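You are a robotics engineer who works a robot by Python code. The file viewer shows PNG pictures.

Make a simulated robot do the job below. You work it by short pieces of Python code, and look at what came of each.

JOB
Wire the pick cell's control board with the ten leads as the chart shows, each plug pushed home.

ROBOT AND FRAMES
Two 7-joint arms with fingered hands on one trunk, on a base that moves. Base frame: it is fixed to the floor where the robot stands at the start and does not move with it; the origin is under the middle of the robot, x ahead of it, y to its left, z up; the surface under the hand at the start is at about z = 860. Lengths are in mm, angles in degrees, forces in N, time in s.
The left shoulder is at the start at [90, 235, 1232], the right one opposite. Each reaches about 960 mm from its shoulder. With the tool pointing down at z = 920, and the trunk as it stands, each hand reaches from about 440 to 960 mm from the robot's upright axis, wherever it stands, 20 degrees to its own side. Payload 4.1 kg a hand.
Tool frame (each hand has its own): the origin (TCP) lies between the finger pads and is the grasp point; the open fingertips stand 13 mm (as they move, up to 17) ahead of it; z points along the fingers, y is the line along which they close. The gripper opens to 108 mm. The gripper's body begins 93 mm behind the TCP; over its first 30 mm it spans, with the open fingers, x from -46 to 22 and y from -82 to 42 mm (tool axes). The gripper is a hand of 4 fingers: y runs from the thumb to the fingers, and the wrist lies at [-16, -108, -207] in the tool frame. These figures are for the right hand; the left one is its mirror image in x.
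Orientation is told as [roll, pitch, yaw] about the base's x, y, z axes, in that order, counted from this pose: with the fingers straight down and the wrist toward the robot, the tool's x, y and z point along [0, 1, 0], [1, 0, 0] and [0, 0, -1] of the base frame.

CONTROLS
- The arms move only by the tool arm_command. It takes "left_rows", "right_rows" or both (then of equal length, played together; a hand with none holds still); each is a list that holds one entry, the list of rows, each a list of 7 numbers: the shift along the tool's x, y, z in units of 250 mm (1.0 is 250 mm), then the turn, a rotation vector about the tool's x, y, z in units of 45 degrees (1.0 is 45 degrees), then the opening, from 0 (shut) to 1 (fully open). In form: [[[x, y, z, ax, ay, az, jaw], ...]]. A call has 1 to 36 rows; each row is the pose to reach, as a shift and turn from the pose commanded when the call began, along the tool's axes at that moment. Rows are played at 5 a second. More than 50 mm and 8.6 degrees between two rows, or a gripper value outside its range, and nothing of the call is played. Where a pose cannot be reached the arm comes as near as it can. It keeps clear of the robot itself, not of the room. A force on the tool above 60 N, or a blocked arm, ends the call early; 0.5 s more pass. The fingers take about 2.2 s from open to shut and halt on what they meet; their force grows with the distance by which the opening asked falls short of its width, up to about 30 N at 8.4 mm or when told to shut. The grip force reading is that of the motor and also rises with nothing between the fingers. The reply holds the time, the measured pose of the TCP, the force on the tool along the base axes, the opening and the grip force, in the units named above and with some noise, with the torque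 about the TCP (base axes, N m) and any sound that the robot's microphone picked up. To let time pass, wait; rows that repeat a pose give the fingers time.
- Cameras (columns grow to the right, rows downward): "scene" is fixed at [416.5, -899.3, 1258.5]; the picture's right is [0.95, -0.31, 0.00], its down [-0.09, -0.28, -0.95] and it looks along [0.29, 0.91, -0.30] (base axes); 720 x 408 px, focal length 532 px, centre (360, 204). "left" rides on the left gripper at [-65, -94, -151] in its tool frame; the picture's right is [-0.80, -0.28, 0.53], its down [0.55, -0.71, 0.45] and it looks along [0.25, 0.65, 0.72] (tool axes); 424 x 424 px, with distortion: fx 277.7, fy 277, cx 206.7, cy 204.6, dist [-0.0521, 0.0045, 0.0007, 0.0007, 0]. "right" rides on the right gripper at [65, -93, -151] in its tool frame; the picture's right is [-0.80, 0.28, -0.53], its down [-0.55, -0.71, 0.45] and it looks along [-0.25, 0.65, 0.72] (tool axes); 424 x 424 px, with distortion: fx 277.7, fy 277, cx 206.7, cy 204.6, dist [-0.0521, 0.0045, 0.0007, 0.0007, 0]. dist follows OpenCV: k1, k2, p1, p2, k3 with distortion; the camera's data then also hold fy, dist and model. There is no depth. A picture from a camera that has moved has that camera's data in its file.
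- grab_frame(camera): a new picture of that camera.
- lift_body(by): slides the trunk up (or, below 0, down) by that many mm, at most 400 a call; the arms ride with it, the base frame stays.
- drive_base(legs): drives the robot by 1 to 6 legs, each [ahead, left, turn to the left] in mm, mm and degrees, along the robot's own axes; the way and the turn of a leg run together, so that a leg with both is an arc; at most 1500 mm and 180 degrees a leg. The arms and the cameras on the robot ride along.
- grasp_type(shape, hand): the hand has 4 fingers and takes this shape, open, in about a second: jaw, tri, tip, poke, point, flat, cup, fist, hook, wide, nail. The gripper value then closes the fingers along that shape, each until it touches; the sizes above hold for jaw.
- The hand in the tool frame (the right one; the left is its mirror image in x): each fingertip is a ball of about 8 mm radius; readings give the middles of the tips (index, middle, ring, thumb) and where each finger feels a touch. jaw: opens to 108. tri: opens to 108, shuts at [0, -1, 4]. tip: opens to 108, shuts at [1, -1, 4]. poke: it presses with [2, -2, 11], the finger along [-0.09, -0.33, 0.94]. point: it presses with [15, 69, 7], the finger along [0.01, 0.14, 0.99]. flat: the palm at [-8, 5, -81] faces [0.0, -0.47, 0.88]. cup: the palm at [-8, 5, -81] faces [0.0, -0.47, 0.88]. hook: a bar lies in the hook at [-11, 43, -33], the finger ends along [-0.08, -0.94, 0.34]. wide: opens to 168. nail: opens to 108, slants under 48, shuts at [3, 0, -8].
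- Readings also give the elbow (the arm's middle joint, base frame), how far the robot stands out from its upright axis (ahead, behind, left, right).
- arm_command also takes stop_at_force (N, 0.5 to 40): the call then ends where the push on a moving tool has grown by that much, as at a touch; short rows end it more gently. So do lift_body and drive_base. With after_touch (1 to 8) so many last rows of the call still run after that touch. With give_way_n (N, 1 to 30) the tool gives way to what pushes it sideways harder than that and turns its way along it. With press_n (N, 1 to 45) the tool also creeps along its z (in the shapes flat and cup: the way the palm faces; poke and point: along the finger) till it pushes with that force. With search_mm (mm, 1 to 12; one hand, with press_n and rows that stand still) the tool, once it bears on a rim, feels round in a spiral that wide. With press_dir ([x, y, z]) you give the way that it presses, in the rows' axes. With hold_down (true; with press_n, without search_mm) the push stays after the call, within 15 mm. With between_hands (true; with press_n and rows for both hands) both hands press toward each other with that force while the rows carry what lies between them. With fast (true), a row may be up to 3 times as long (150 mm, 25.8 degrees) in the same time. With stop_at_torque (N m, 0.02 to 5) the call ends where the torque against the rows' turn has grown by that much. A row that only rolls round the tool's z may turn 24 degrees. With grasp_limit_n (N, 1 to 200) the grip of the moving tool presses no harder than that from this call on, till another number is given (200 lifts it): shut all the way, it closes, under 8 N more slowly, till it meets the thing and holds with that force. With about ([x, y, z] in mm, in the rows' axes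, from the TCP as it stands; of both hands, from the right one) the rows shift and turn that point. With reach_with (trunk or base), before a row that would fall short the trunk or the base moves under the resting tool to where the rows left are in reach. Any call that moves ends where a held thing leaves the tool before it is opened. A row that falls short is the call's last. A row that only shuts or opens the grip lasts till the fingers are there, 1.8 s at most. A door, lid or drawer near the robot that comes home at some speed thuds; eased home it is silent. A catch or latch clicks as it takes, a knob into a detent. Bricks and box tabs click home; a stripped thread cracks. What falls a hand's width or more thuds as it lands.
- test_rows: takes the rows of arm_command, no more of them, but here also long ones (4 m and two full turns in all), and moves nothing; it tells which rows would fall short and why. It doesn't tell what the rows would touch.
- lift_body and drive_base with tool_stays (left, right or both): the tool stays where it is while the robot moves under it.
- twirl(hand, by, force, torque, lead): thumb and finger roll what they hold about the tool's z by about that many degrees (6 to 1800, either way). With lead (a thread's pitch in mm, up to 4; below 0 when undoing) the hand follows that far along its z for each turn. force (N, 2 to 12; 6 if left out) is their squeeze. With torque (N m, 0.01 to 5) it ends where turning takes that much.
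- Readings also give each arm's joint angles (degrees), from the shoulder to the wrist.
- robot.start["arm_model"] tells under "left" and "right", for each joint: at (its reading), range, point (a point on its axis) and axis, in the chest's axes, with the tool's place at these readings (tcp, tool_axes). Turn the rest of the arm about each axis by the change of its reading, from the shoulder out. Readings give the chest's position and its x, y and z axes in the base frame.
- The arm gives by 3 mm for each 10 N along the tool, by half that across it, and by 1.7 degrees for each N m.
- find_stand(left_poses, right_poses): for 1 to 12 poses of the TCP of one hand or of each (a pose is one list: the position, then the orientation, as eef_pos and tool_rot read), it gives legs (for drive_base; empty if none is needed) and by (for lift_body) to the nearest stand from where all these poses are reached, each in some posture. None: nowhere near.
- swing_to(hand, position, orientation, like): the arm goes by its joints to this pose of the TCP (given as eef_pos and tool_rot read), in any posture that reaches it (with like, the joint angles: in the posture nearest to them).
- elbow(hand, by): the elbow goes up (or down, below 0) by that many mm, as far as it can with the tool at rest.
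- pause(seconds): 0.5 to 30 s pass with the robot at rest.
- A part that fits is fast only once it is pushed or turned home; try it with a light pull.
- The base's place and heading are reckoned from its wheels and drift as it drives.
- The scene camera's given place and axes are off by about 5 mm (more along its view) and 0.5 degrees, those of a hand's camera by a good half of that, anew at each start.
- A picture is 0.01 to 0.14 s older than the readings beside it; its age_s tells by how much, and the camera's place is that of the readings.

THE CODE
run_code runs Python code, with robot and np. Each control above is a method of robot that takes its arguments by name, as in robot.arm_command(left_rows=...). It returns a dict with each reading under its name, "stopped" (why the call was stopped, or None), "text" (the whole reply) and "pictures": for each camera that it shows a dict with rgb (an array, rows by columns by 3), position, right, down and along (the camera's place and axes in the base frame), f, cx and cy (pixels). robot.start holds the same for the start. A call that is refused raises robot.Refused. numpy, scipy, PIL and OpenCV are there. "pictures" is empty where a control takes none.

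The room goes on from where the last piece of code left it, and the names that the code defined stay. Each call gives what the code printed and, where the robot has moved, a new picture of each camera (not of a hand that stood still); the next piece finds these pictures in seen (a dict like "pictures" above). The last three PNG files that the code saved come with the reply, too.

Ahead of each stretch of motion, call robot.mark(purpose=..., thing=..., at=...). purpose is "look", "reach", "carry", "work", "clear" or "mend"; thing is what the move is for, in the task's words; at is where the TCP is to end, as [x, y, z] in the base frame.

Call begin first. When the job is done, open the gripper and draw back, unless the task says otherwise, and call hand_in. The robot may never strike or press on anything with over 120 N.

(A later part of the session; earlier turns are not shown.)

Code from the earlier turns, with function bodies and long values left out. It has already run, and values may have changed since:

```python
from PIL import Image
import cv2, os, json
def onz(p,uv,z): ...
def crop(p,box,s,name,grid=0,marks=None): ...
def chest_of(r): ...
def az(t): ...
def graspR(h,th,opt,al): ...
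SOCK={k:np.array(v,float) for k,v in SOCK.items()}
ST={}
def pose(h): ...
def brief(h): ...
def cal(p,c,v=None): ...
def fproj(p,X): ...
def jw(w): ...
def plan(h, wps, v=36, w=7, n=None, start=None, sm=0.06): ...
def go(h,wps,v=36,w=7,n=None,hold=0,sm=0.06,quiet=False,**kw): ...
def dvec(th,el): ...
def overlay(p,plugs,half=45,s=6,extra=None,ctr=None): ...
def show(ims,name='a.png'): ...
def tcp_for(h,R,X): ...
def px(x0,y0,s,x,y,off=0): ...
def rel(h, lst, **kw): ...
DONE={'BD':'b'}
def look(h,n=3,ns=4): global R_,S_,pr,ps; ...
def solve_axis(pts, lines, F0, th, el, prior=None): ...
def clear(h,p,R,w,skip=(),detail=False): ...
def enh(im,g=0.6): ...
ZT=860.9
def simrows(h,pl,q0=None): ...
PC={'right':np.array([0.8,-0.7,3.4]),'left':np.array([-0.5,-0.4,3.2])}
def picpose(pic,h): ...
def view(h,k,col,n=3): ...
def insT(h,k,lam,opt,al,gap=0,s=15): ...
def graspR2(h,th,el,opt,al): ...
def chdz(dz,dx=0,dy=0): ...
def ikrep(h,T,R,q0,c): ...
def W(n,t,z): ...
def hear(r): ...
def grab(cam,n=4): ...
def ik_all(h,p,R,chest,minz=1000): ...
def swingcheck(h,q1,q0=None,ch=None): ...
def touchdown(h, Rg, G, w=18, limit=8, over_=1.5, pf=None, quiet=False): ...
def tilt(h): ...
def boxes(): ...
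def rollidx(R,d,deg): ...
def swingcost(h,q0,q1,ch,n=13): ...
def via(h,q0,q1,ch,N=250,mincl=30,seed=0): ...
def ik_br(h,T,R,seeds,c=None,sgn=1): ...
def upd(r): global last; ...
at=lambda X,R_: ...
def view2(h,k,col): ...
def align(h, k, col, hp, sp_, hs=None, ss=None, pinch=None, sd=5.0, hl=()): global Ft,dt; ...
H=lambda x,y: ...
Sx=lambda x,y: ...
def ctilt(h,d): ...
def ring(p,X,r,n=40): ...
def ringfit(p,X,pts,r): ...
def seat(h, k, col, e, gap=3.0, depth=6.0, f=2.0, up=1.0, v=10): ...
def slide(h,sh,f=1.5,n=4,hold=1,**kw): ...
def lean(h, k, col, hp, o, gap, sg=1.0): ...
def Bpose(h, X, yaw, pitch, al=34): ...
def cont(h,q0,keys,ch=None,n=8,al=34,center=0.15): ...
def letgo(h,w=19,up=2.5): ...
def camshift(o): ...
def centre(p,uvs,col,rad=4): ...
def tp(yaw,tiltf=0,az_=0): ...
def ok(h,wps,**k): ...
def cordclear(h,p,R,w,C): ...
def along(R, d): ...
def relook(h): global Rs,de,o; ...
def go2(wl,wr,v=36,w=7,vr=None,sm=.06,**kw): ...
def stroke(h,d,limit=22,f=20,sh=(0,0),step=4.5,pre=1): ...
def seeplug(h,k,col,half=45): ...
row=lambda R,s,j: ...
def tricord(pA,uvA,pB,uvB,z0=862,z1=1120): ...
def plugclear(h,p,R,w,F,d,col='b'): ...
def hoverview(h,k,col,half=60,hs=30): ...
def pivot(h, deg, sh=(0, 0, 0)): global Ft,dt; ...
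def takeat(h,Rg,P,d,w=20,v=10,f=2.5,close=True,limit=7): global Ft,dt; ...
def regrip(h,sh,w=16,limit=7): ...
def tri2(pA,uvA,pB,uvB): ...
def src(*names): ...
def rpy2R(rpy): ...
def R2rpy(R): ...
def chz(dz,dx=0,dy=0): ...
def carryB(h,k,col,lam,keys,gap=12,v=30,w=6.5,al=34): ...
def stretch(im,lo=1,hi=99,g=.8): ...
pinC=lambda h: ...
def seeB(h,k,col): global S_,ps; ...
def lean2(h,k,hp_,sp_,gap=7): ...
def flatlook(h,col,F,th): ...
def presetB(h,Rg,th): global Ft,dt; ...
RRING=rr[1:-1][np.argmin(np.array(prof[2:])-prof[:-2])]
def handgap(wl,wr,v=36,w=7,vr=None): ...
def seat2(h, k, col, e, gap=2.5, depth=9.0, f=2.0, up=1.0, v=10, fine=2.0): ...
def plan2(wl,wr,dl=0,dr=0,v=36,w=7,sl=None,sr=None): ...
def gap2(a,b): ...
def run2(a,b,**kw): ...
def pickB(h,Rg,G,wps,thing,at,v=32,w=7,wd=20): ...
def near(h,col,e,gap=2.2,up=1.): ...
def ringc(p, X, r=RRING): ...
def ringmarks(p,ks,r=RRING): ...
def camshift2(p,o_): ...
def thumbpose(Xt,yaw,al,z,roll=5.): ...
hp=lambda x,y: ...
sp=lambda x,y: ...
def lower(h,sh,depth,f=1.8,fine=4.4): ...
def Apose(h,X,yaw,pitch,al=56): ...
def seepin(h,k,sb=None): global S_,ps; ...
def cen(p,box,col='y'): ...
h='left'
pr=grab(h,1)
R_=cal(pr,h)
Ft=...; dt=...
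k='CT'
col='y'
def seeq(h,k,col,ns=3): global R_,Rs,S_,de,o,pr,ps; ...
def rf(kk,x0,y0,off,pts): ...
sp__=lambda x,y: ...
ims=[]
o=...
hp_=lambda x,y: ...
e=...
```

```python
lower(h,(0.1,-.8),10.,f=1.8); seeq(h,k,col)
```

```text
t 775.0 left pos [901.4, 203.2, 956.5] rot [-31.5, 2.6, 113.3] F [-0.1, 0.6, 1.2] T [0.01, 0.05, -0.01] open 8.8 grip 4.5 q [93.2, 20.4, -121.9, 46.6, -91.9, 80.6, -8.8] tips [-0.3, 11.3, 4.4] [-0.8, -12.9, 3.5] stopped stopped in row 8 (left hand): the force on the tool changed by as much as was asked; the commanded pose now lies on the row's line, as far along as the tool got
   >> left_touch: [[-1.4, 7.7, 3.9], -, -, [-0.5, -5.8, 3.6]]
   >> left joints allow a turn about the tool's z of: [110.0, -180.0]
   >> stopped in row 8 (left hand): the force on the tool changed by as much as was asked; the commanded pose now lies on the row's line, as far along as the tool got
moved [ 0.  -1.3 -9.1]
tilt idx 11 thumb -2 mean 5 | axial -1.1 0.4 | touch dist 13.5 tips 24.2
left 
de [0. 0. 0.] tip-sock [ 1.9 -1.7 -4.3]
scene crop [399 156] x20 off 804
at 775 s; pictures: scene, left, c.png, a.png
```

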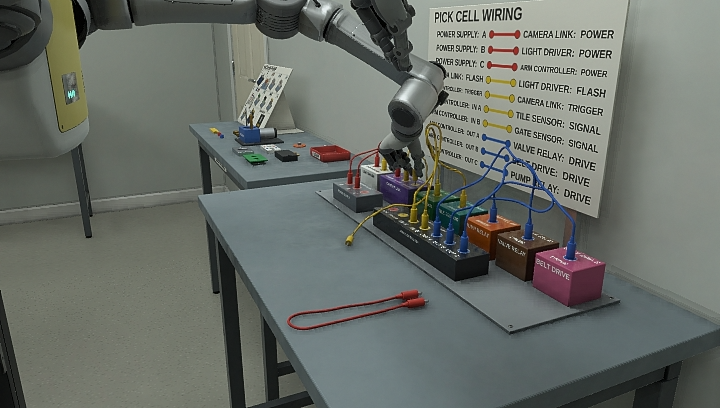

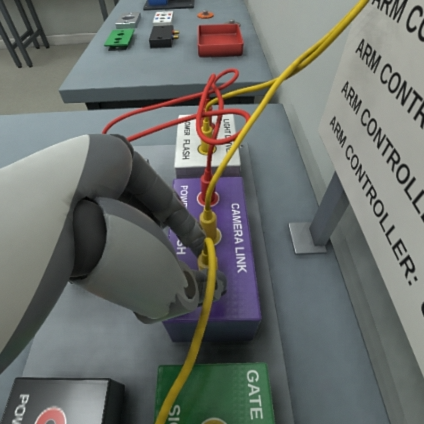

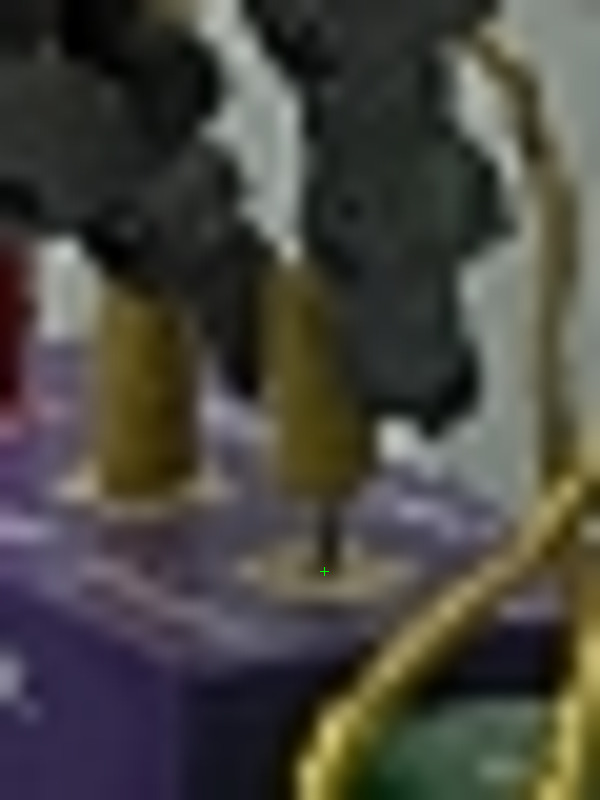

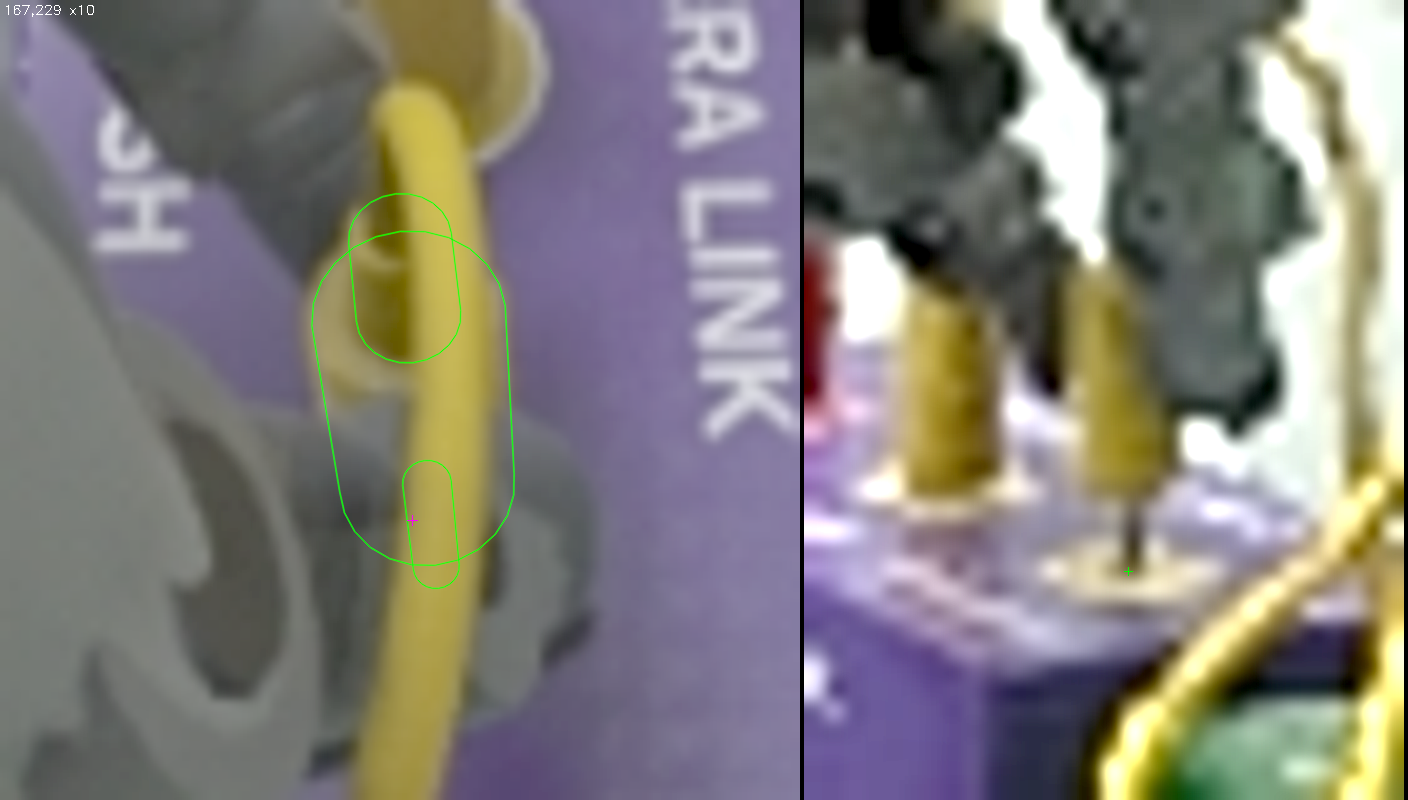

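```python
stroke(h,16.,limit=19,f=17,sh=(1.2,-.1)); seeq(h,k,col)
```

```text
!! heard: snap
t 776.5 left pos [902.2, 203.7, 945.4] rot [-31.7, 2.6, 113.4] F [0.2, 0.6, 9.6] T [0.05, 0.03, -0.02] open 8.6 grip 19.5 q [91.8, 19.4, -122.1, 44.4, -92.3, 80.1, -9.2] tips [-0.9, 10.4, 5.1] [0.3, -12.2, 3.3] stopped None
   >> left_touch: [[-1.3, 6.1, 4.4], -, -, [-1.2, -7.2, 3.2]]
   >> left joints allow a turn about the tool's z of: [110.0, -180.0]
   >> heard: snap
moved [  0.8   0.5 -11.1]
tilt idx -0 thumb 14 mean 7 | axial -0.9 -0.7 | touch dist 13.4 tips 22.7
left 
de [0. 0. 0.] tip-sock [  1.5  -0.2 -17.8]
scene crop [399 156] x20 off 804
at 777 s; pictures: scene, left, c.png, a.png
```

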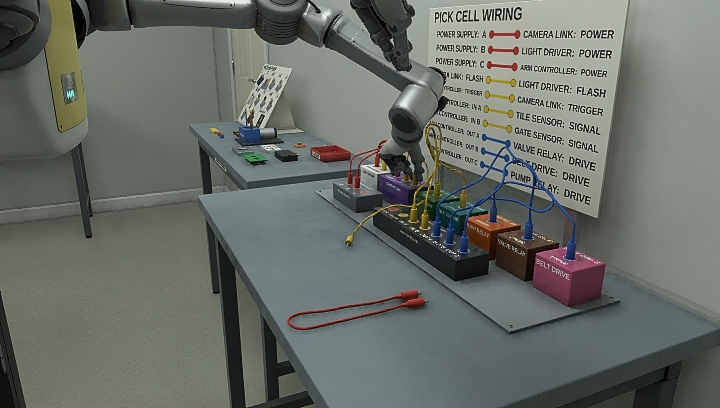

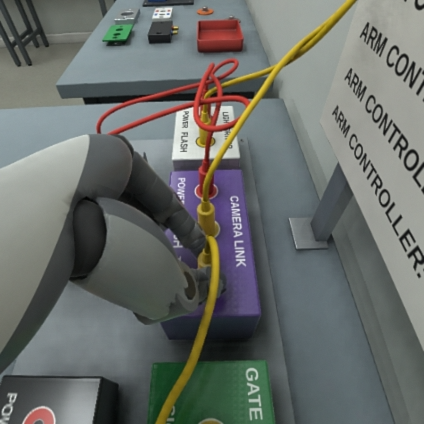

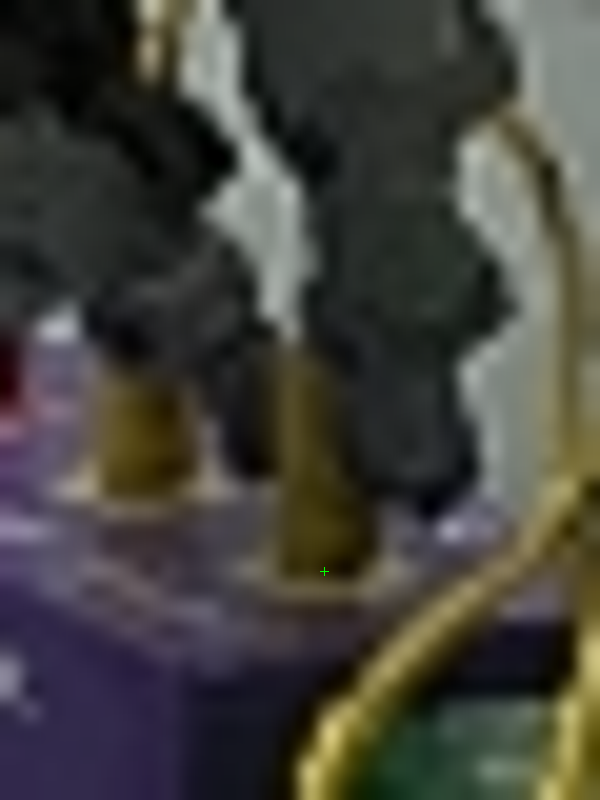

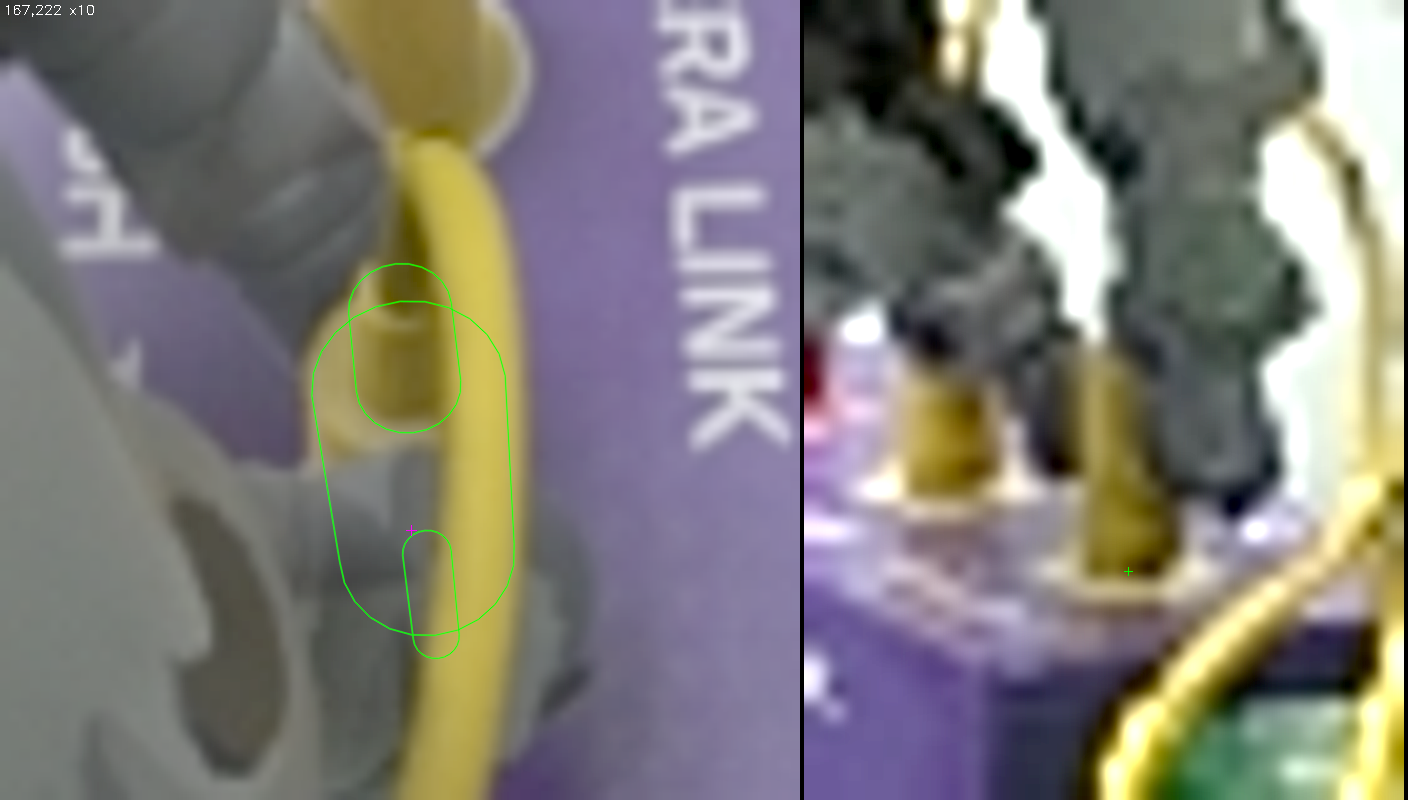

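```python
DONE['CT']='y'
ps=grab('scene',8); S_=cal(ps,'scene'); prr=grab('right',3); RR_=cal(prr,'right')
show([enh(crop(S_,(335,130,460,260),8,'c.png',grid=10)),enh(crop(S_,(338,226,368,254),20,'c.png'))],'a.png')
Image.fromarray(cv2.resize(prr['rgb'],None,fx=2.5,fy=2.5,interpolation=cv2.INTER_CUBIC)).save('b.png')
print(onz(S_,np.array([[348,245.],[351,238]]),ZT+6.3))
```

```text
[[689.6  30.8 867.2]
 [705.9  64.9 867.2]]
at 777 s; pictures: c.png, a.png, b.png
```

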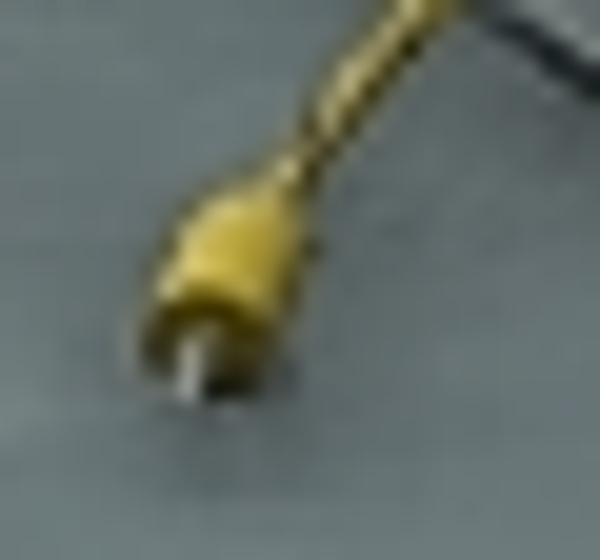

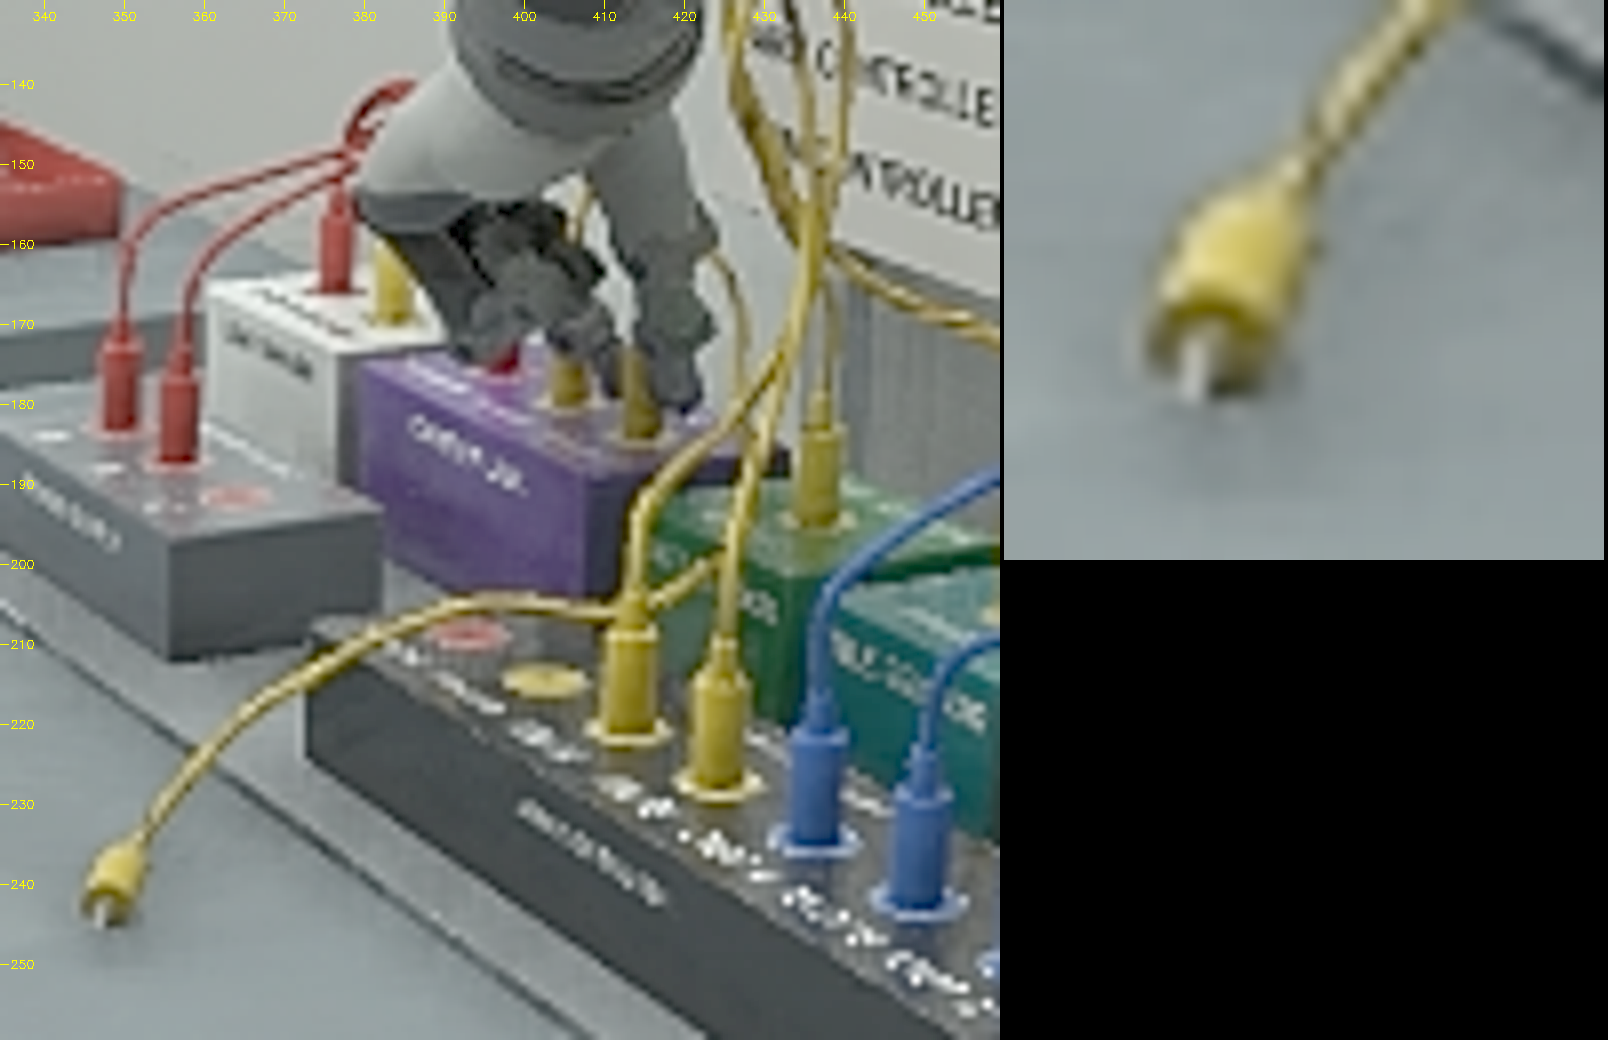

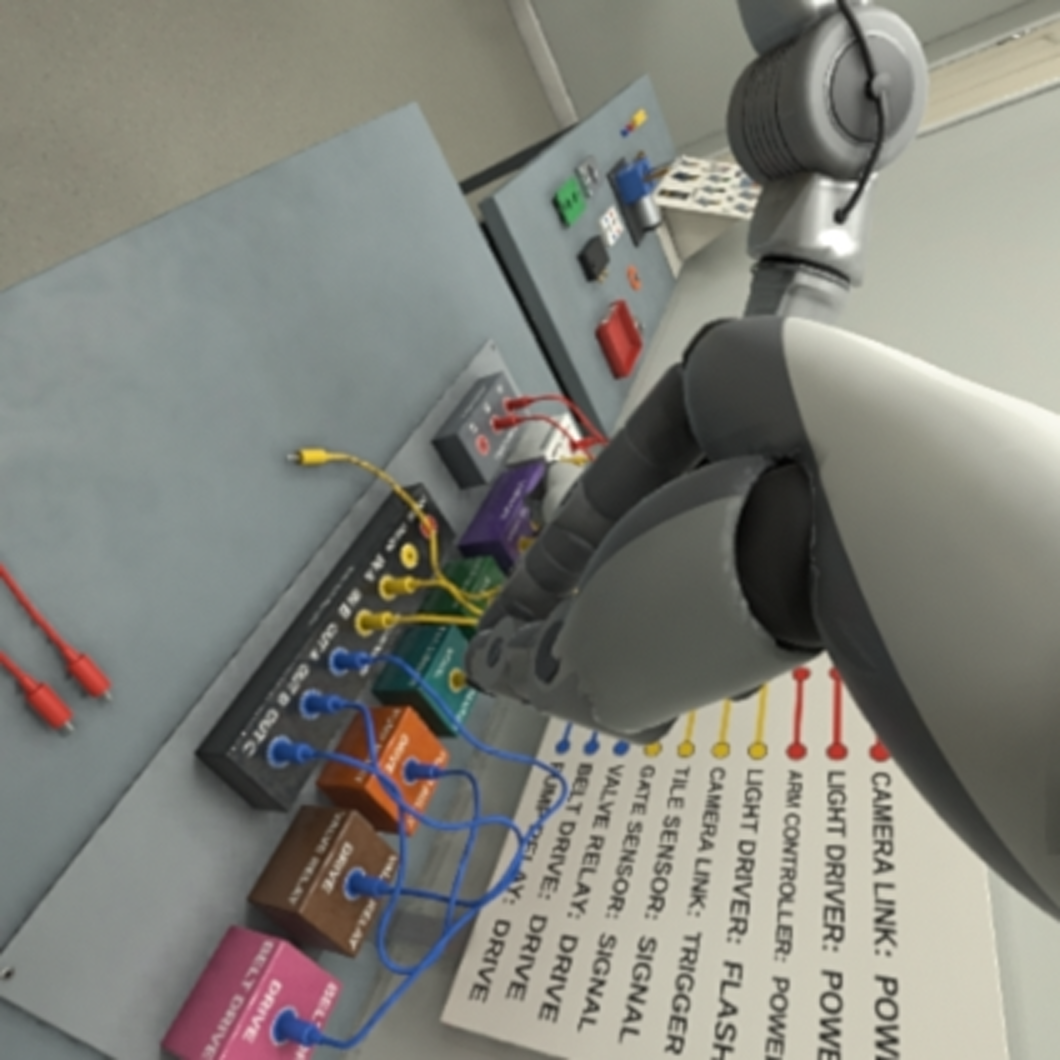

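```python
show([enh(crop(RR_,(105,170,145,196),24,'c.png'))])
```

```text
at 777 s; pictures: c.png, a.png
```

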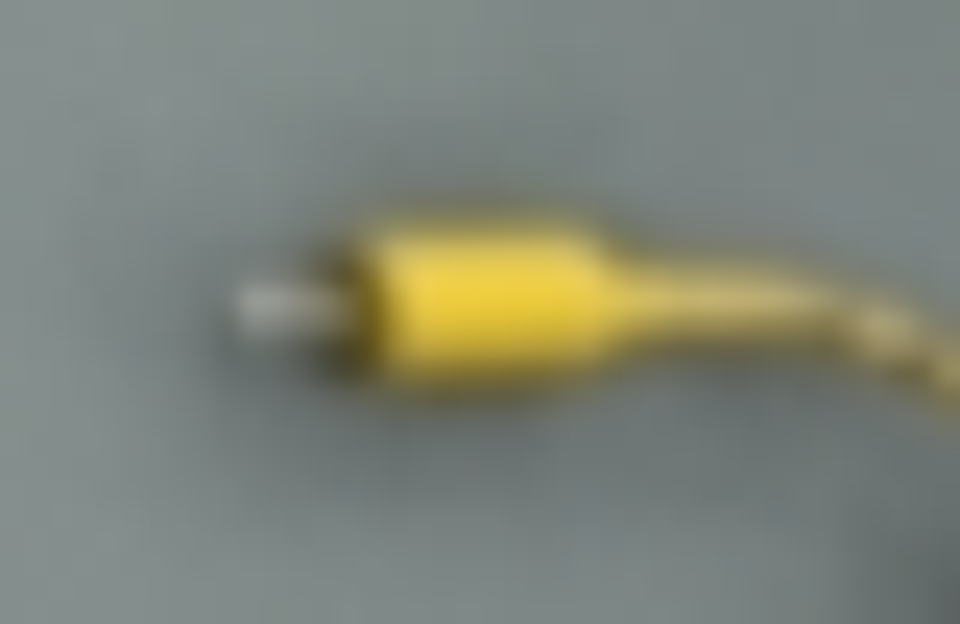

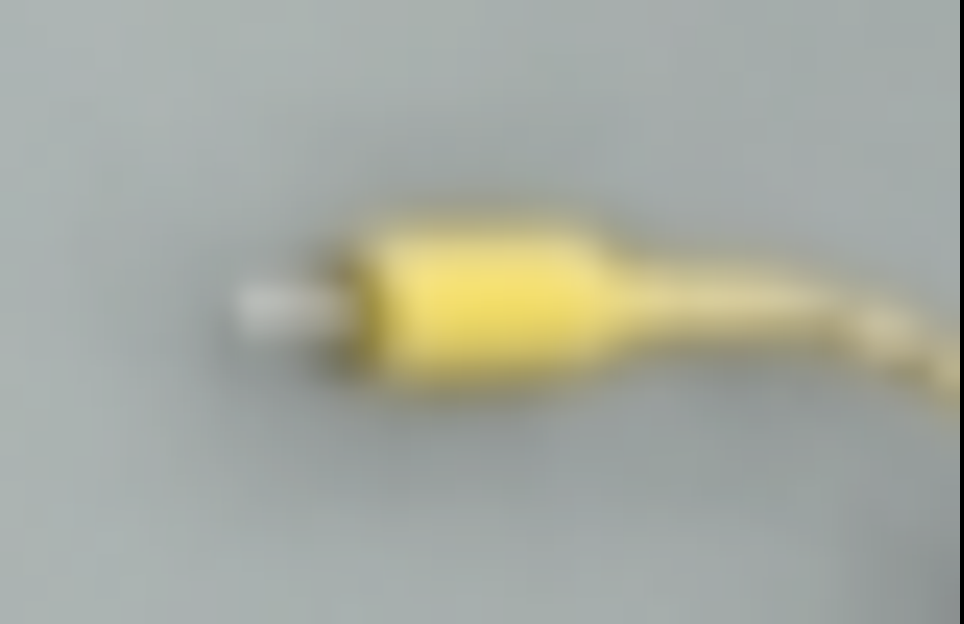

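```python
rp=lambda x,y:px(105,170,24,x,y); sp__=lambda x,y:px(338,226,20,x,y,1004)
print('AT in right cam',fproj(RR_,SOCK['AT'])*2.5+.75,fproj(RR_,SOCK['PC'])*2.5+.75)
F,th,el=solve_axis([(RR_,14.7,rp(205,313),.6),(RR_,0,rp(345,310),.4),(RR_,-25,rp(590,303),.5),(S_,14.7,sp__(1192,400),.4),(S_,0,sp__(1212,345),.3),(S_,-25,sp__(1255,235),.5)],[],np.array([690,30,868.]),240,-10)
d=dvec(th,el); print(F-17*d); ch=chest_of(ST)
for hh,opt,al in [('left','A',56),('left','B',34),('right','A',56),('right','B',34)]:
    Rg=graspR2(hh,th,el,opt,al); T=tcp_for(hh,Rg,F-17*d); r=ik_all(hh,T,Rg,ch)[:2]; print(hh,opt,clear(hh,T,Rg,19,detail=True),clear(hh,T,Rg,19,('table',),detail=True),[(a,b,int(c[2])) for a,b,c in r])
print(ST['left_joint angles'])
```

```text
AT in right cam [[408.9 554.3]] [[482.5 443.4]]
F [692.9  41.9 867.7] th,el [243.5  -4.3] sd [0.5 1.4 0.9 1.5 1.8] res [ 0.5  0.1  0.6 -0.1 -1.3 -0.4 -0.5  0.9  0.4 -0.6  0.3 -0.2]
[700.4  57.  868.9]
left A (-0.3, 'table', [-1.0, -18.0, 2.0]) (15.8, 'ctrl', [30.0, 28.0, -73.0]) [(40, [60, 52, -98, 104, 23, -15, 93], 1200), (38, [55, 52, -89, 106, 35, -20, 78], 1176)]
left B (-1.4, 'cordGS', [16.0, -108.0, -207.0]) (-1.4, 'cordGS', [16.0, -108.0, -207.0]) [(4, [69, 15, -77, 33, 128, -111, 166], 1172)]
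right A (-0.2, 'table', [1.0, -18.0, 2.0]) (12.2, 'cordGS', [-16.0, -108.0, -207.0]) []
right B (-0.8, 'table', [1.0, -18.0, 2.0]) (3.5, 'ctrl', [10.0, 33.0, -85.0]) []
[91.8, 19.4, -122.1, 44.4, -92.3, 80.1, -9.2]
at 777 s; pictures: none, as the robot has not moved
```

```python
h='left'; p,R=pose(h)
Rg=graspR(h,240,'A',72); G=F-18*d; G[2]=871; Th=tcp_for(h,Rg,G+[0,0,24]); print(R2rpy(Rg))
wps=[(p+45*az(203)+[0,0,28],R,jw(20)),(np.array([790,150,1010.]),rpy2R([-24,0,80]),jw(20)),(np.array([720,90,965.]),rpy2R([-18,0,15]),jw(19)),(Th,Rg,jw(19))]
pl=plan(h,wps,v=32,w=7.5); print(len(pl),[clear(h,a,b,19,('plugCT','cordCT'),True)[:2] for a,b,j in pl]); q=simrows(h,pl); print(ok(h,wps,v=32,w=7.5)); print(gap2(pl,[pose('right')+(0,)]*len(pl)))
G2=G+30*az(45); print(clear(h,tcp_for(h,Rg,G2),Rg,19,('table',),True))
C=np.array([F-35*d,[740,95,885],[785,105,910],[815,103,912]]); print(cordclear(h,tcp_for(h,Rg,G),Rg,19,C))
for lam in [170,185,200]:
    T,Ri=insT(h,'AT',lam,'A',56,gap=0,s=17); print(lam,clear(h,T,Ri,17,skip=('ctrl',),detail=True),ikrep(h,T,Ri,q,ch))
```

```text
[-18.   0. -30.]
24 [(8.2, 'plugCF'), (20.7, 'C'), (33.0, 'C'), (46.7, 'C'), (61.3, 'G'), (75.4, 'C'), (85.8, 'ctrl'), (88.6, 'ctrl'), (86.8, 'ctrl'), (82.6, 'ctrl'), (79.2, 'ctrl'), (73.5, 'ctrl'), (68.6, 'ctrl'), (64.6, 'ctrl'), (61.6, 'ctrl'), (59.3, 'ctrl'), (56.4, 'ctrl'), (52.4, 'ctrl'), (48.9, 'ctrl'), (47.9, 'ctrl'), (41.7, 'ctrl'), (34.3, 'ctrl'), (28.5, 'table'), (25.8, 'table')]
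sim: q [96, 40, -124, 101, -162, 13, -58] worst 2 minmarg 2 arm 101 maxstep 10 elbow [ 580.  343. 1377.]
24 rows: every row is in reach
True
[268, 254, 237, 224, 217, 212, 211, 213, 219, 228, 238, 248, 248, 250, 253, 257, 265, 274, 285, 297, 308, 319, 328, 330]
(-0.2, 'ctrl', [28.0, 29.0, -50.0])
(np.float64(9.9), [28.0, 14.0, -40.0])
170 (10.7, 'plugAIA', [-1.0, 21.0, 5.0]) e 16/12 mg 2 q [70, 49, -89, 95, -162, 9, -170] elb [ 536.  437. 1248.] arm 142
185 (6.3, 'plugAIA', [-3.0, 24.0, -10.0]) e 27/12 mg 2 q [63, 47, -79, 101, -162, 31, -170] elb [ 528.  434. 1207.] arm 145
200 (-1.1, 'plugAIA', [-4.0, 26.0, -14.0]) e 62/16 mg 2 q [86, 35, -109, 104, -162, 55, -131] elb [ 589.  330. 1310.] arm 148
at 777 s; pictures: scene
```

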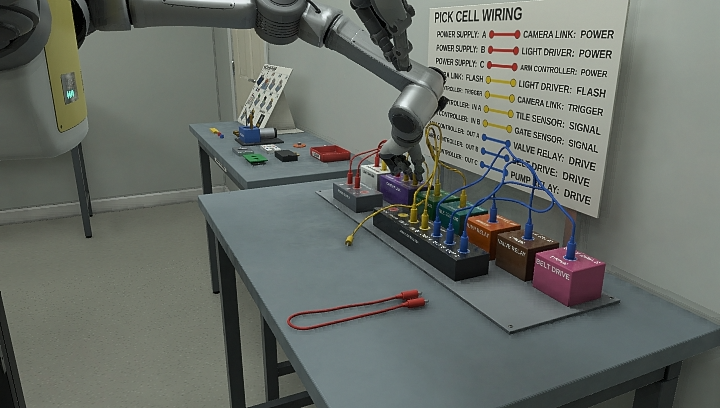

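```python
Rg=graspR(h,234,'A',76); Th=tcp_for(h,Rg,G+[0,0,26]); print(R2rpy(Rg))
wps=[(p+45*az(203)+[0,0,28],R,jw(20)),(np.array([770,150,1005.]),rpy2R([-22,0,150]),jw(20)),(np.array([715,110,985.]),rpy2R([-12,0,210]),jw(19)),(np.array([695,75,950.]),rpy2R([-12,0,270]),jw(19)),(Th,Rg,jw(19))]
pl=plan(h,wps,v=32,w=8.2); print(len(pl),[clear(h,a,b,19,('plugCT','cordCT'),True)[:2] for a,b,j in pl]); q=simrows(h,pl); print(ok(h,wps,v=32,w=8.2)); print(gap2(pl,[pose('right')+(0,)]*len(pl)))
for G2,t2 in [((712,92,872),205),((716,95,872),200)]:
    R2=graspR(h,t2,'A',76); print(clear(h,tcp_for(h,R2,G2),R2,19,('table',),True),ikrep(h,tcp_for(h,R2,G2),R2,q,ch))
print(ik_all(h,Th,Rg,ch))
```

```text
[-14.   0. -36.]
30 [(8.3, 'plugCF'), (21.0, 'C'), (33.9, 'C'), (46.7, 'C'), (60.9, 'G'), (76.2, 'G'), (84.1, 'ctrl'), (86.2, 'ctrl'), (85.1, 'ctrl'), (82.6, 'ctrl'), (80.3, 'ctrl'), (78.5, 'ctrl'), (77.3, 'ctrl'), (77.0, 'ctrl'), (77.0, 'ctrl'), (76.6, 'ctrl'), (76.2, 'ctrl'), (72.8, 'archY'), (71.1, 'archY'), (73.7, 'archY'), (79.6, 'cordAIA'), (75.7, 'cordAIA'), (71.7, 'cordAIA'), (65.6, 'table'), (58.0, 'table'), (50.4, 'table'), (42.9, 'table'), (35.3, 'table'), (29.7, 'table'), (27.8, 'table')]
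sim: q [92, 43, -133, 97, -42, -9, 168] worst 0 minmarg 4 arm 100 maxstep 11 elbow [ 571.  376. 1351.]
30 rows: every row is in reach
True
[268, 253, 235, 222, 213, 209, 208, 213, 223, 235, 248, 262, 275, 288, 292, 292, 293, 295, 298, 299, 298, 299, 302, 307, 312, 319, 325, 332, 332, 330]
(10.8, 'ctrl', [28.0, 29.0, -50.0]) e 0/0 mg 45 q [69, 48, -102, 80, -40, 28, 125] elb [ 534.  435. 1237.] arm 52
(8.3, 'ctrl', [28.0, 29.0, -50.0]) e 0/0 mg 50 q [66, 47, -96, 75, -44, 36, 122] elb [ 532.  432. 1220.] arm 52
[(37, [84, 47, -110, 93, -108, 13, -133], array([ 560.,  405., 1318.])), (34, [73, 51, -107, 110, 25, -24, 86], array([ 532.,  446., 1264.])), (34, [73, 51, -107, 110, 25, -24, 86], array([ 532.,  446., 1264.])), (32, [61, 51, -90, 112, 37, -34, 66], array([ 506.,  464., 1207.])), (32, [29, 31, -41, 112, 42, -68, 27], array([ 409.,  402., 1017.])), (32, [32, 36, -47, 112, 43, -64, 32], array([ 422.,  422., 1040.])), (31, [44, 46, -66, 113, 44, -50, 46], array([ 463.,  459., 1117.])), (30, [89, 45, -117, 94, -114, 10, -122], array([ 569.,  384., 1342.])), (28, [91, 44, -119, 94, -119, 9, -115], array([ 572.,  374., 1351.]))]
at 777 s; pictures: scene
```

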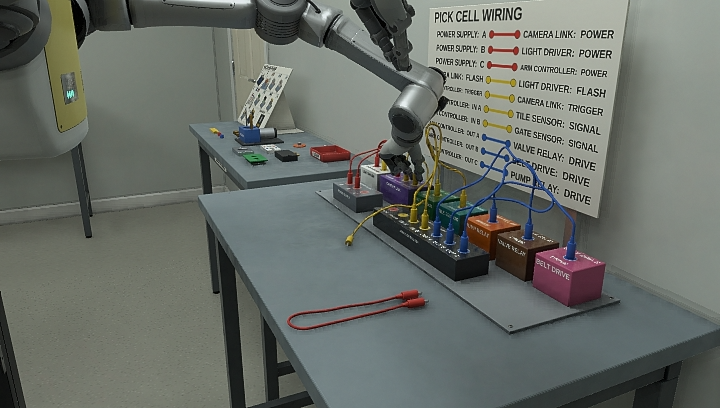

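```python
Rg=graspR(h,231,'A',74); Th=tcp_for(h,Rg,G+[0,0,26]); wps[-1]=(Th,Rg,jw(19))
if ok(h,wps,v=32,w=8.2):
    robot.mark(purpose='clear',thing='yellow plug in CAMERA LINK: TRIGGER',at=[float(x) for x in wps[0][0]])
    letgo(h,18,up=4.5)
    robot.mark(purpose='reach',thing='last yellow plug',at=[float(x) for x in Th])
    go(h,wps,v=32,w=8.2)
    look(h,3,6)
    show([enh(overlay(R_,[(F,d,'y')],half=60,s=7)),enh(overlay(S_,[(F,d,'y')],half=21,s=20))])
```

```text
30 rows: every row is in reach
released [-0.1, -0.3, -0.5] None
t 784.5 left pos [701.8, 60.2, 901.7] rot [-16.2, 0.0, -39.2] F [0.2, 0.1, -0.3] T [0.0, 0.02, 0.02] open 19.7 grip 0.0 q [86.4, 47.3, -124.9, 95.9, -40.4, -2.8, 159.9] tips [0.2, 16.8, 4.0] [0.9, -18.0, 3.2] stopped None
   >> left joints allow a turn about the tool's z of: [360.0, -20.0]
   err [-0.3  1.5  1.8] ang 0.3
at 785 s; pictures: scene, left, a.png
```

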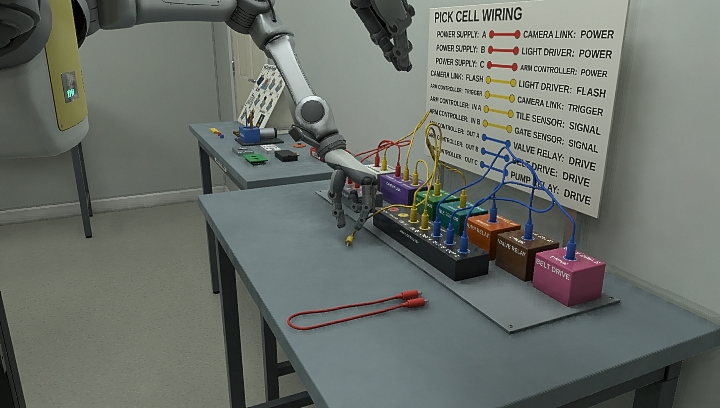

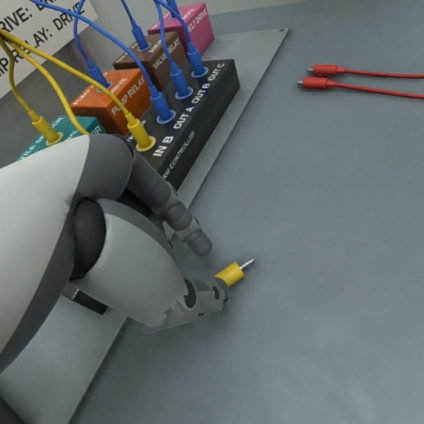

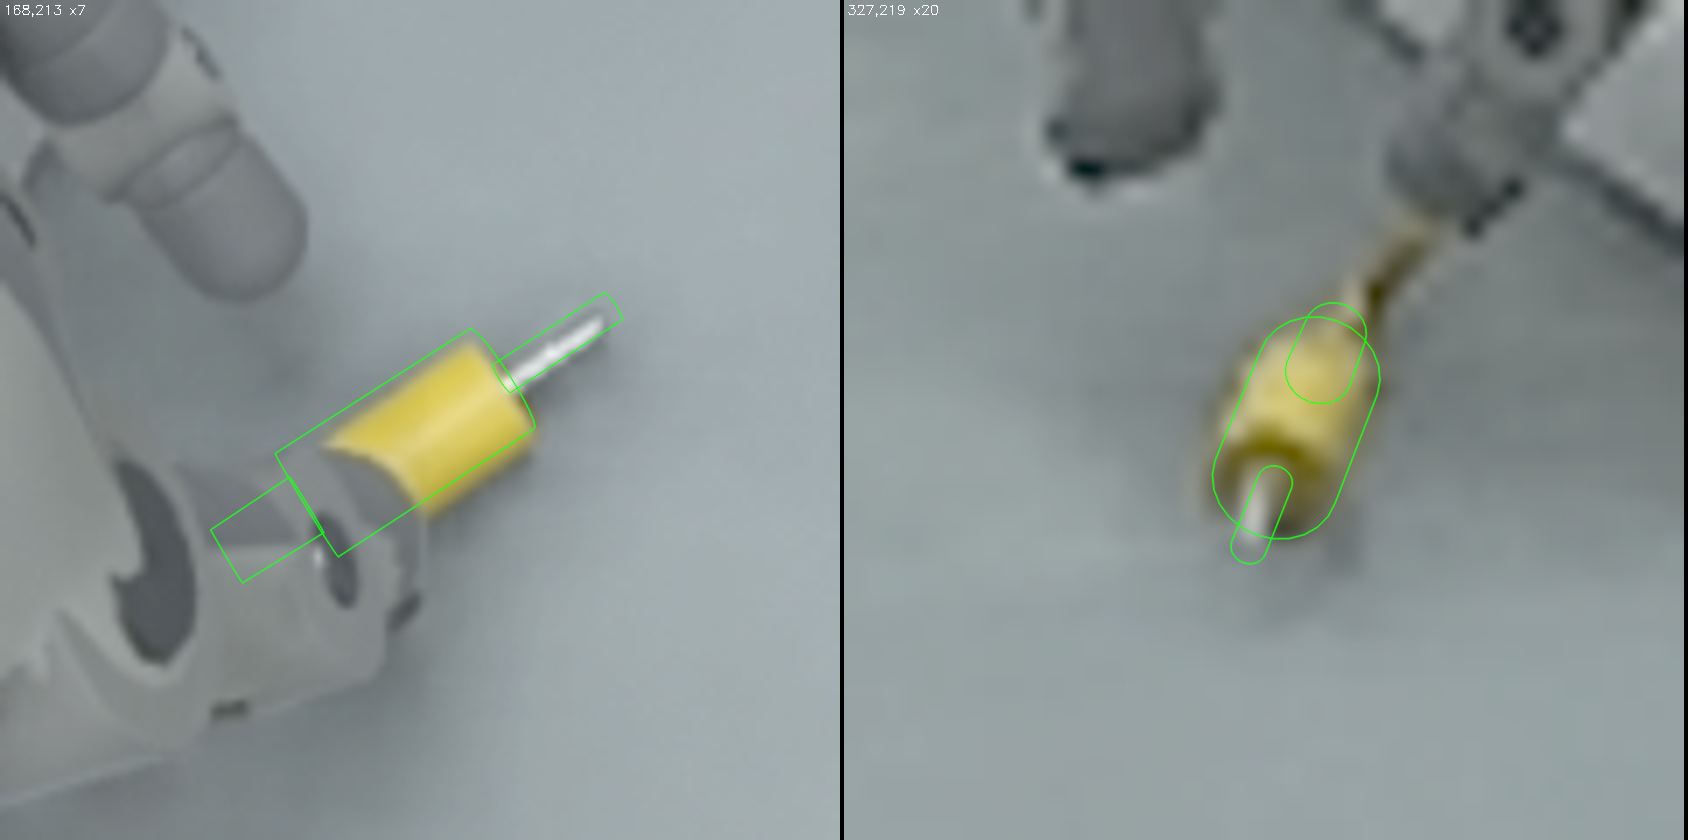

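```python
hp_=lambda x,y:px(168,213,7,x,y); sp__=lambda x,y:px(327,219,20,x,y,844)
F,th,el=solve_axis([(R_,14.7,hp_(609,317),.5),(R_,0,hp_(503,392),.4),(S_,14.7,sp__(1247,538),.4),(S_,0,sp__(1268,475),.3),(S_,-25,sp__(1315,370),.5)],[(R_,hp_(378,478),.4)],F,th,el,prior=lambda F,d:[(F[2]-867.2)/.7])
d=dvec(th,el); print(F-19*d)
show([enh(overlay(R_,[(F,d,'y')],half=60,s=7)),enh(overlay(S_,[(F,d,'y')],half=21,s=20))])
```

```text
F [692.2  43.2 867.5] th,el [244.7  -3. ] sd [0.2 0.2 0.3 1.1 1.8] res [ 0.3 -0.3 -0.9 -0.  -0.8  0.5 -0.6  0.6 -1.2  0.5  0.4  0.4]
[700.3  60.4 868.5]
at 785 s; pictures: a.png
```

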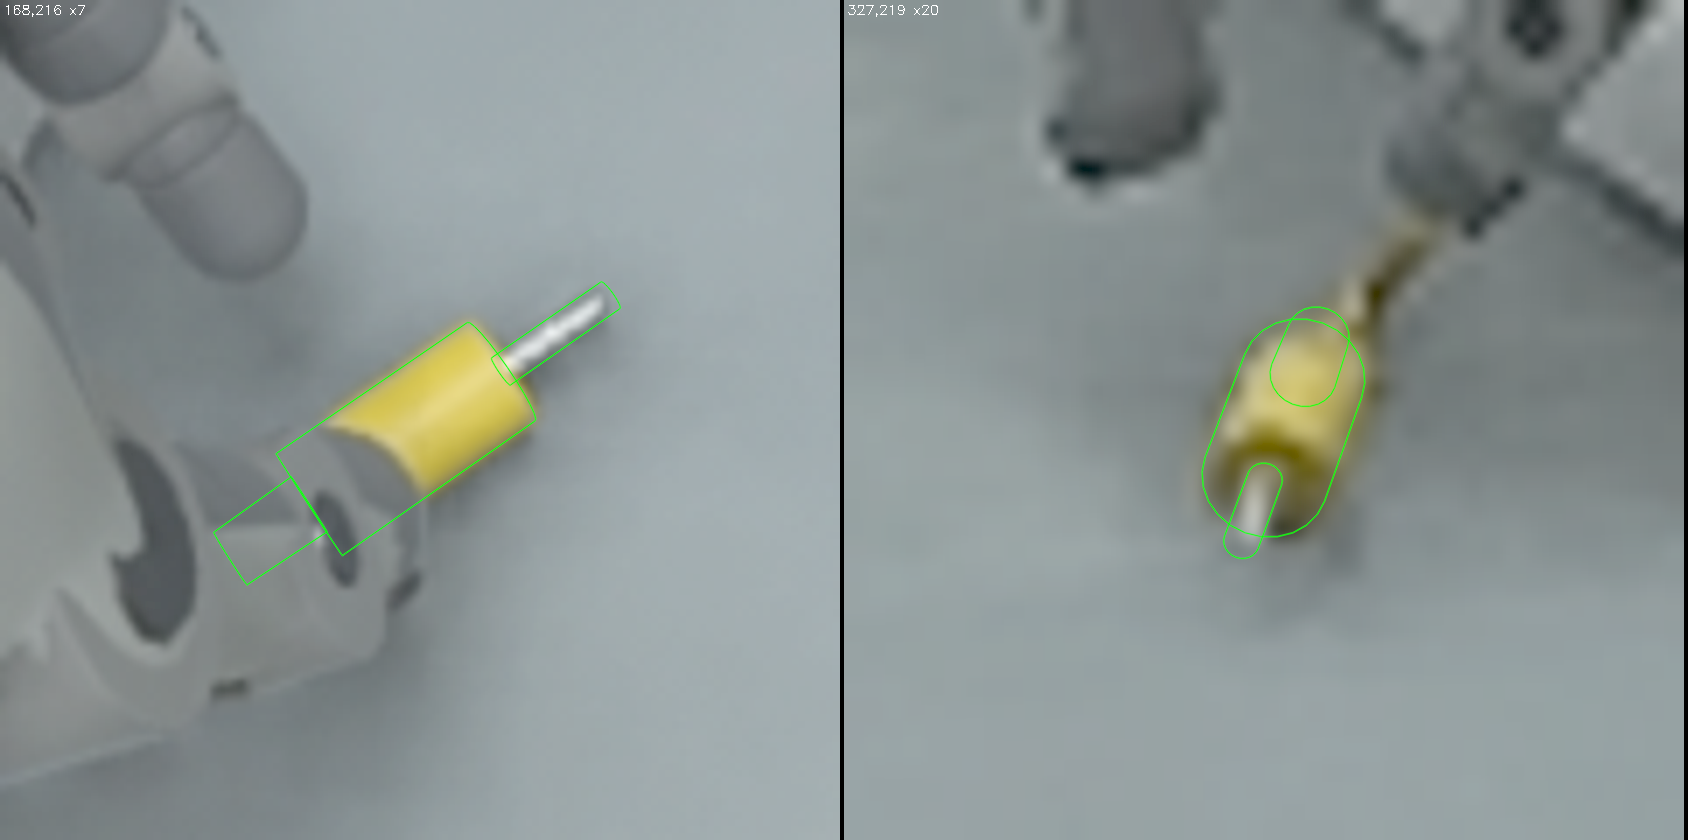

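```python
Rg=graspR(h,236,'A',74); G=F-17*d; G[2]=870.8; dt=Rg.T@d
robot.mark(purpose='reach',thing='last yellow plug',at=[float(x) for x in tcp_for(h,Rg,G)])
touchdown(h,Rg,G,w=19,limit=5,pf=2.); tl=ctilt(h,dt)
if tl is not None:
    p,R=pose(h); R2=graspR(h,204,'A',75); T2=tcp_for(h,R2,[716,93,(p+R@PC[h])[2]+2.5])
    robot.mark(purpose='carry',thing='last yellow plug nearer the controller, so that its rear rises',at=[float(x) for x in T2])
    go(h,[(T2,R2,0.)],v=9,w=6,stop_at_force=5); ctilt(h,dt)
    rel(h,[([0,0,0],jw(20))]); brief(h)
look(h,3,6); p,R=picpose(pr,h); F=p+R@(PC[h]+17*dt); F[2]=867.2; d=R@dt
show([enh(overlay(R_,[(F,d,'y')],half=60,s=7)),enh(overlay(S_,[(F,d,'y')],half=21,s=20))])
```

```text
down [-0.3 -0.3 -1.1] [-0.3, 0.4, 0.9] stop None
t 789.4 left pos [699.2, 60.2, 873.8] rot [-16.0, 0.3, -33.8] F [0.2, 1.3, 2.0] T [0.04, 0.01, 0.04] open 9.3 grip 5.4 q [84.8, 45.7, -127.8, 99.6, -23.2, -12.4, 146.2] tips [-1.0, 10.3, 3.8] [-0.2, -13.3, 2.5] stopped None
   >> left_touch: [[-1.8, 5.2, 5.2], -, -, [1.1, -8.1, 6.2]]
   >> left joints allow a turn about the tool's z of: [360.0, -170.0]
moved [0.2 0.3 0. ]
contact vec idx [-0.8 -5.1  1.4] thumb [1.3 5.2 3.7] touch dist 13.6 tips 23.6
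tilt idx 12 thumb 37 mean 24 | axial 0.4 0.8 | touch dist 13.6 tips 23.6
t 791.7 left pos [716.9, 93.4, 875.2] rot [-14.8, -0.2, -65.8] F [-0.6, 0.4, 0.3] T [-0.01, -0.02, 0.01] open 9.2 grip 4.9 q [73.0, 48.4, -108.0, 81.2, -30.0, 26.6, 117.7] tips [-1.0, 10.3, 3.8] [-0.2, -13.3, 2.5] stopped None
   >> left_touch: [[-0.9, 4.9, 6.0], -, -, [0.3, -7.0, 5.3]]
   >> left joints allow a turn about the tool's z of: [310.0, -40.0]
   err [-0.5  0.2 -1.1] ang 0.3
tilt idx 21 thumb 24 mean 23 | axial -0.2 1.4 | touch dist 12.0 tips 23.6
t 793.4 left pos [716.9, 93.4, 875.1] rot [-14.8, -0.2, -65.8] F [0.5, 0.5, -0.3] T [0.01, 0.02, 0.0] open 19.4 grip 0.1 q [73.1, 48.4, -108.1, 81.2, -30.0, 26.6, 117.8] tips [-1.2, 16.4, 4.1] [1.2, -18.0, 2.9] stopped None
   >> left joints allow a turn about the tool's z of: [310.0, -40.0]
at 793 s; pictures: scene, left, a.png
```

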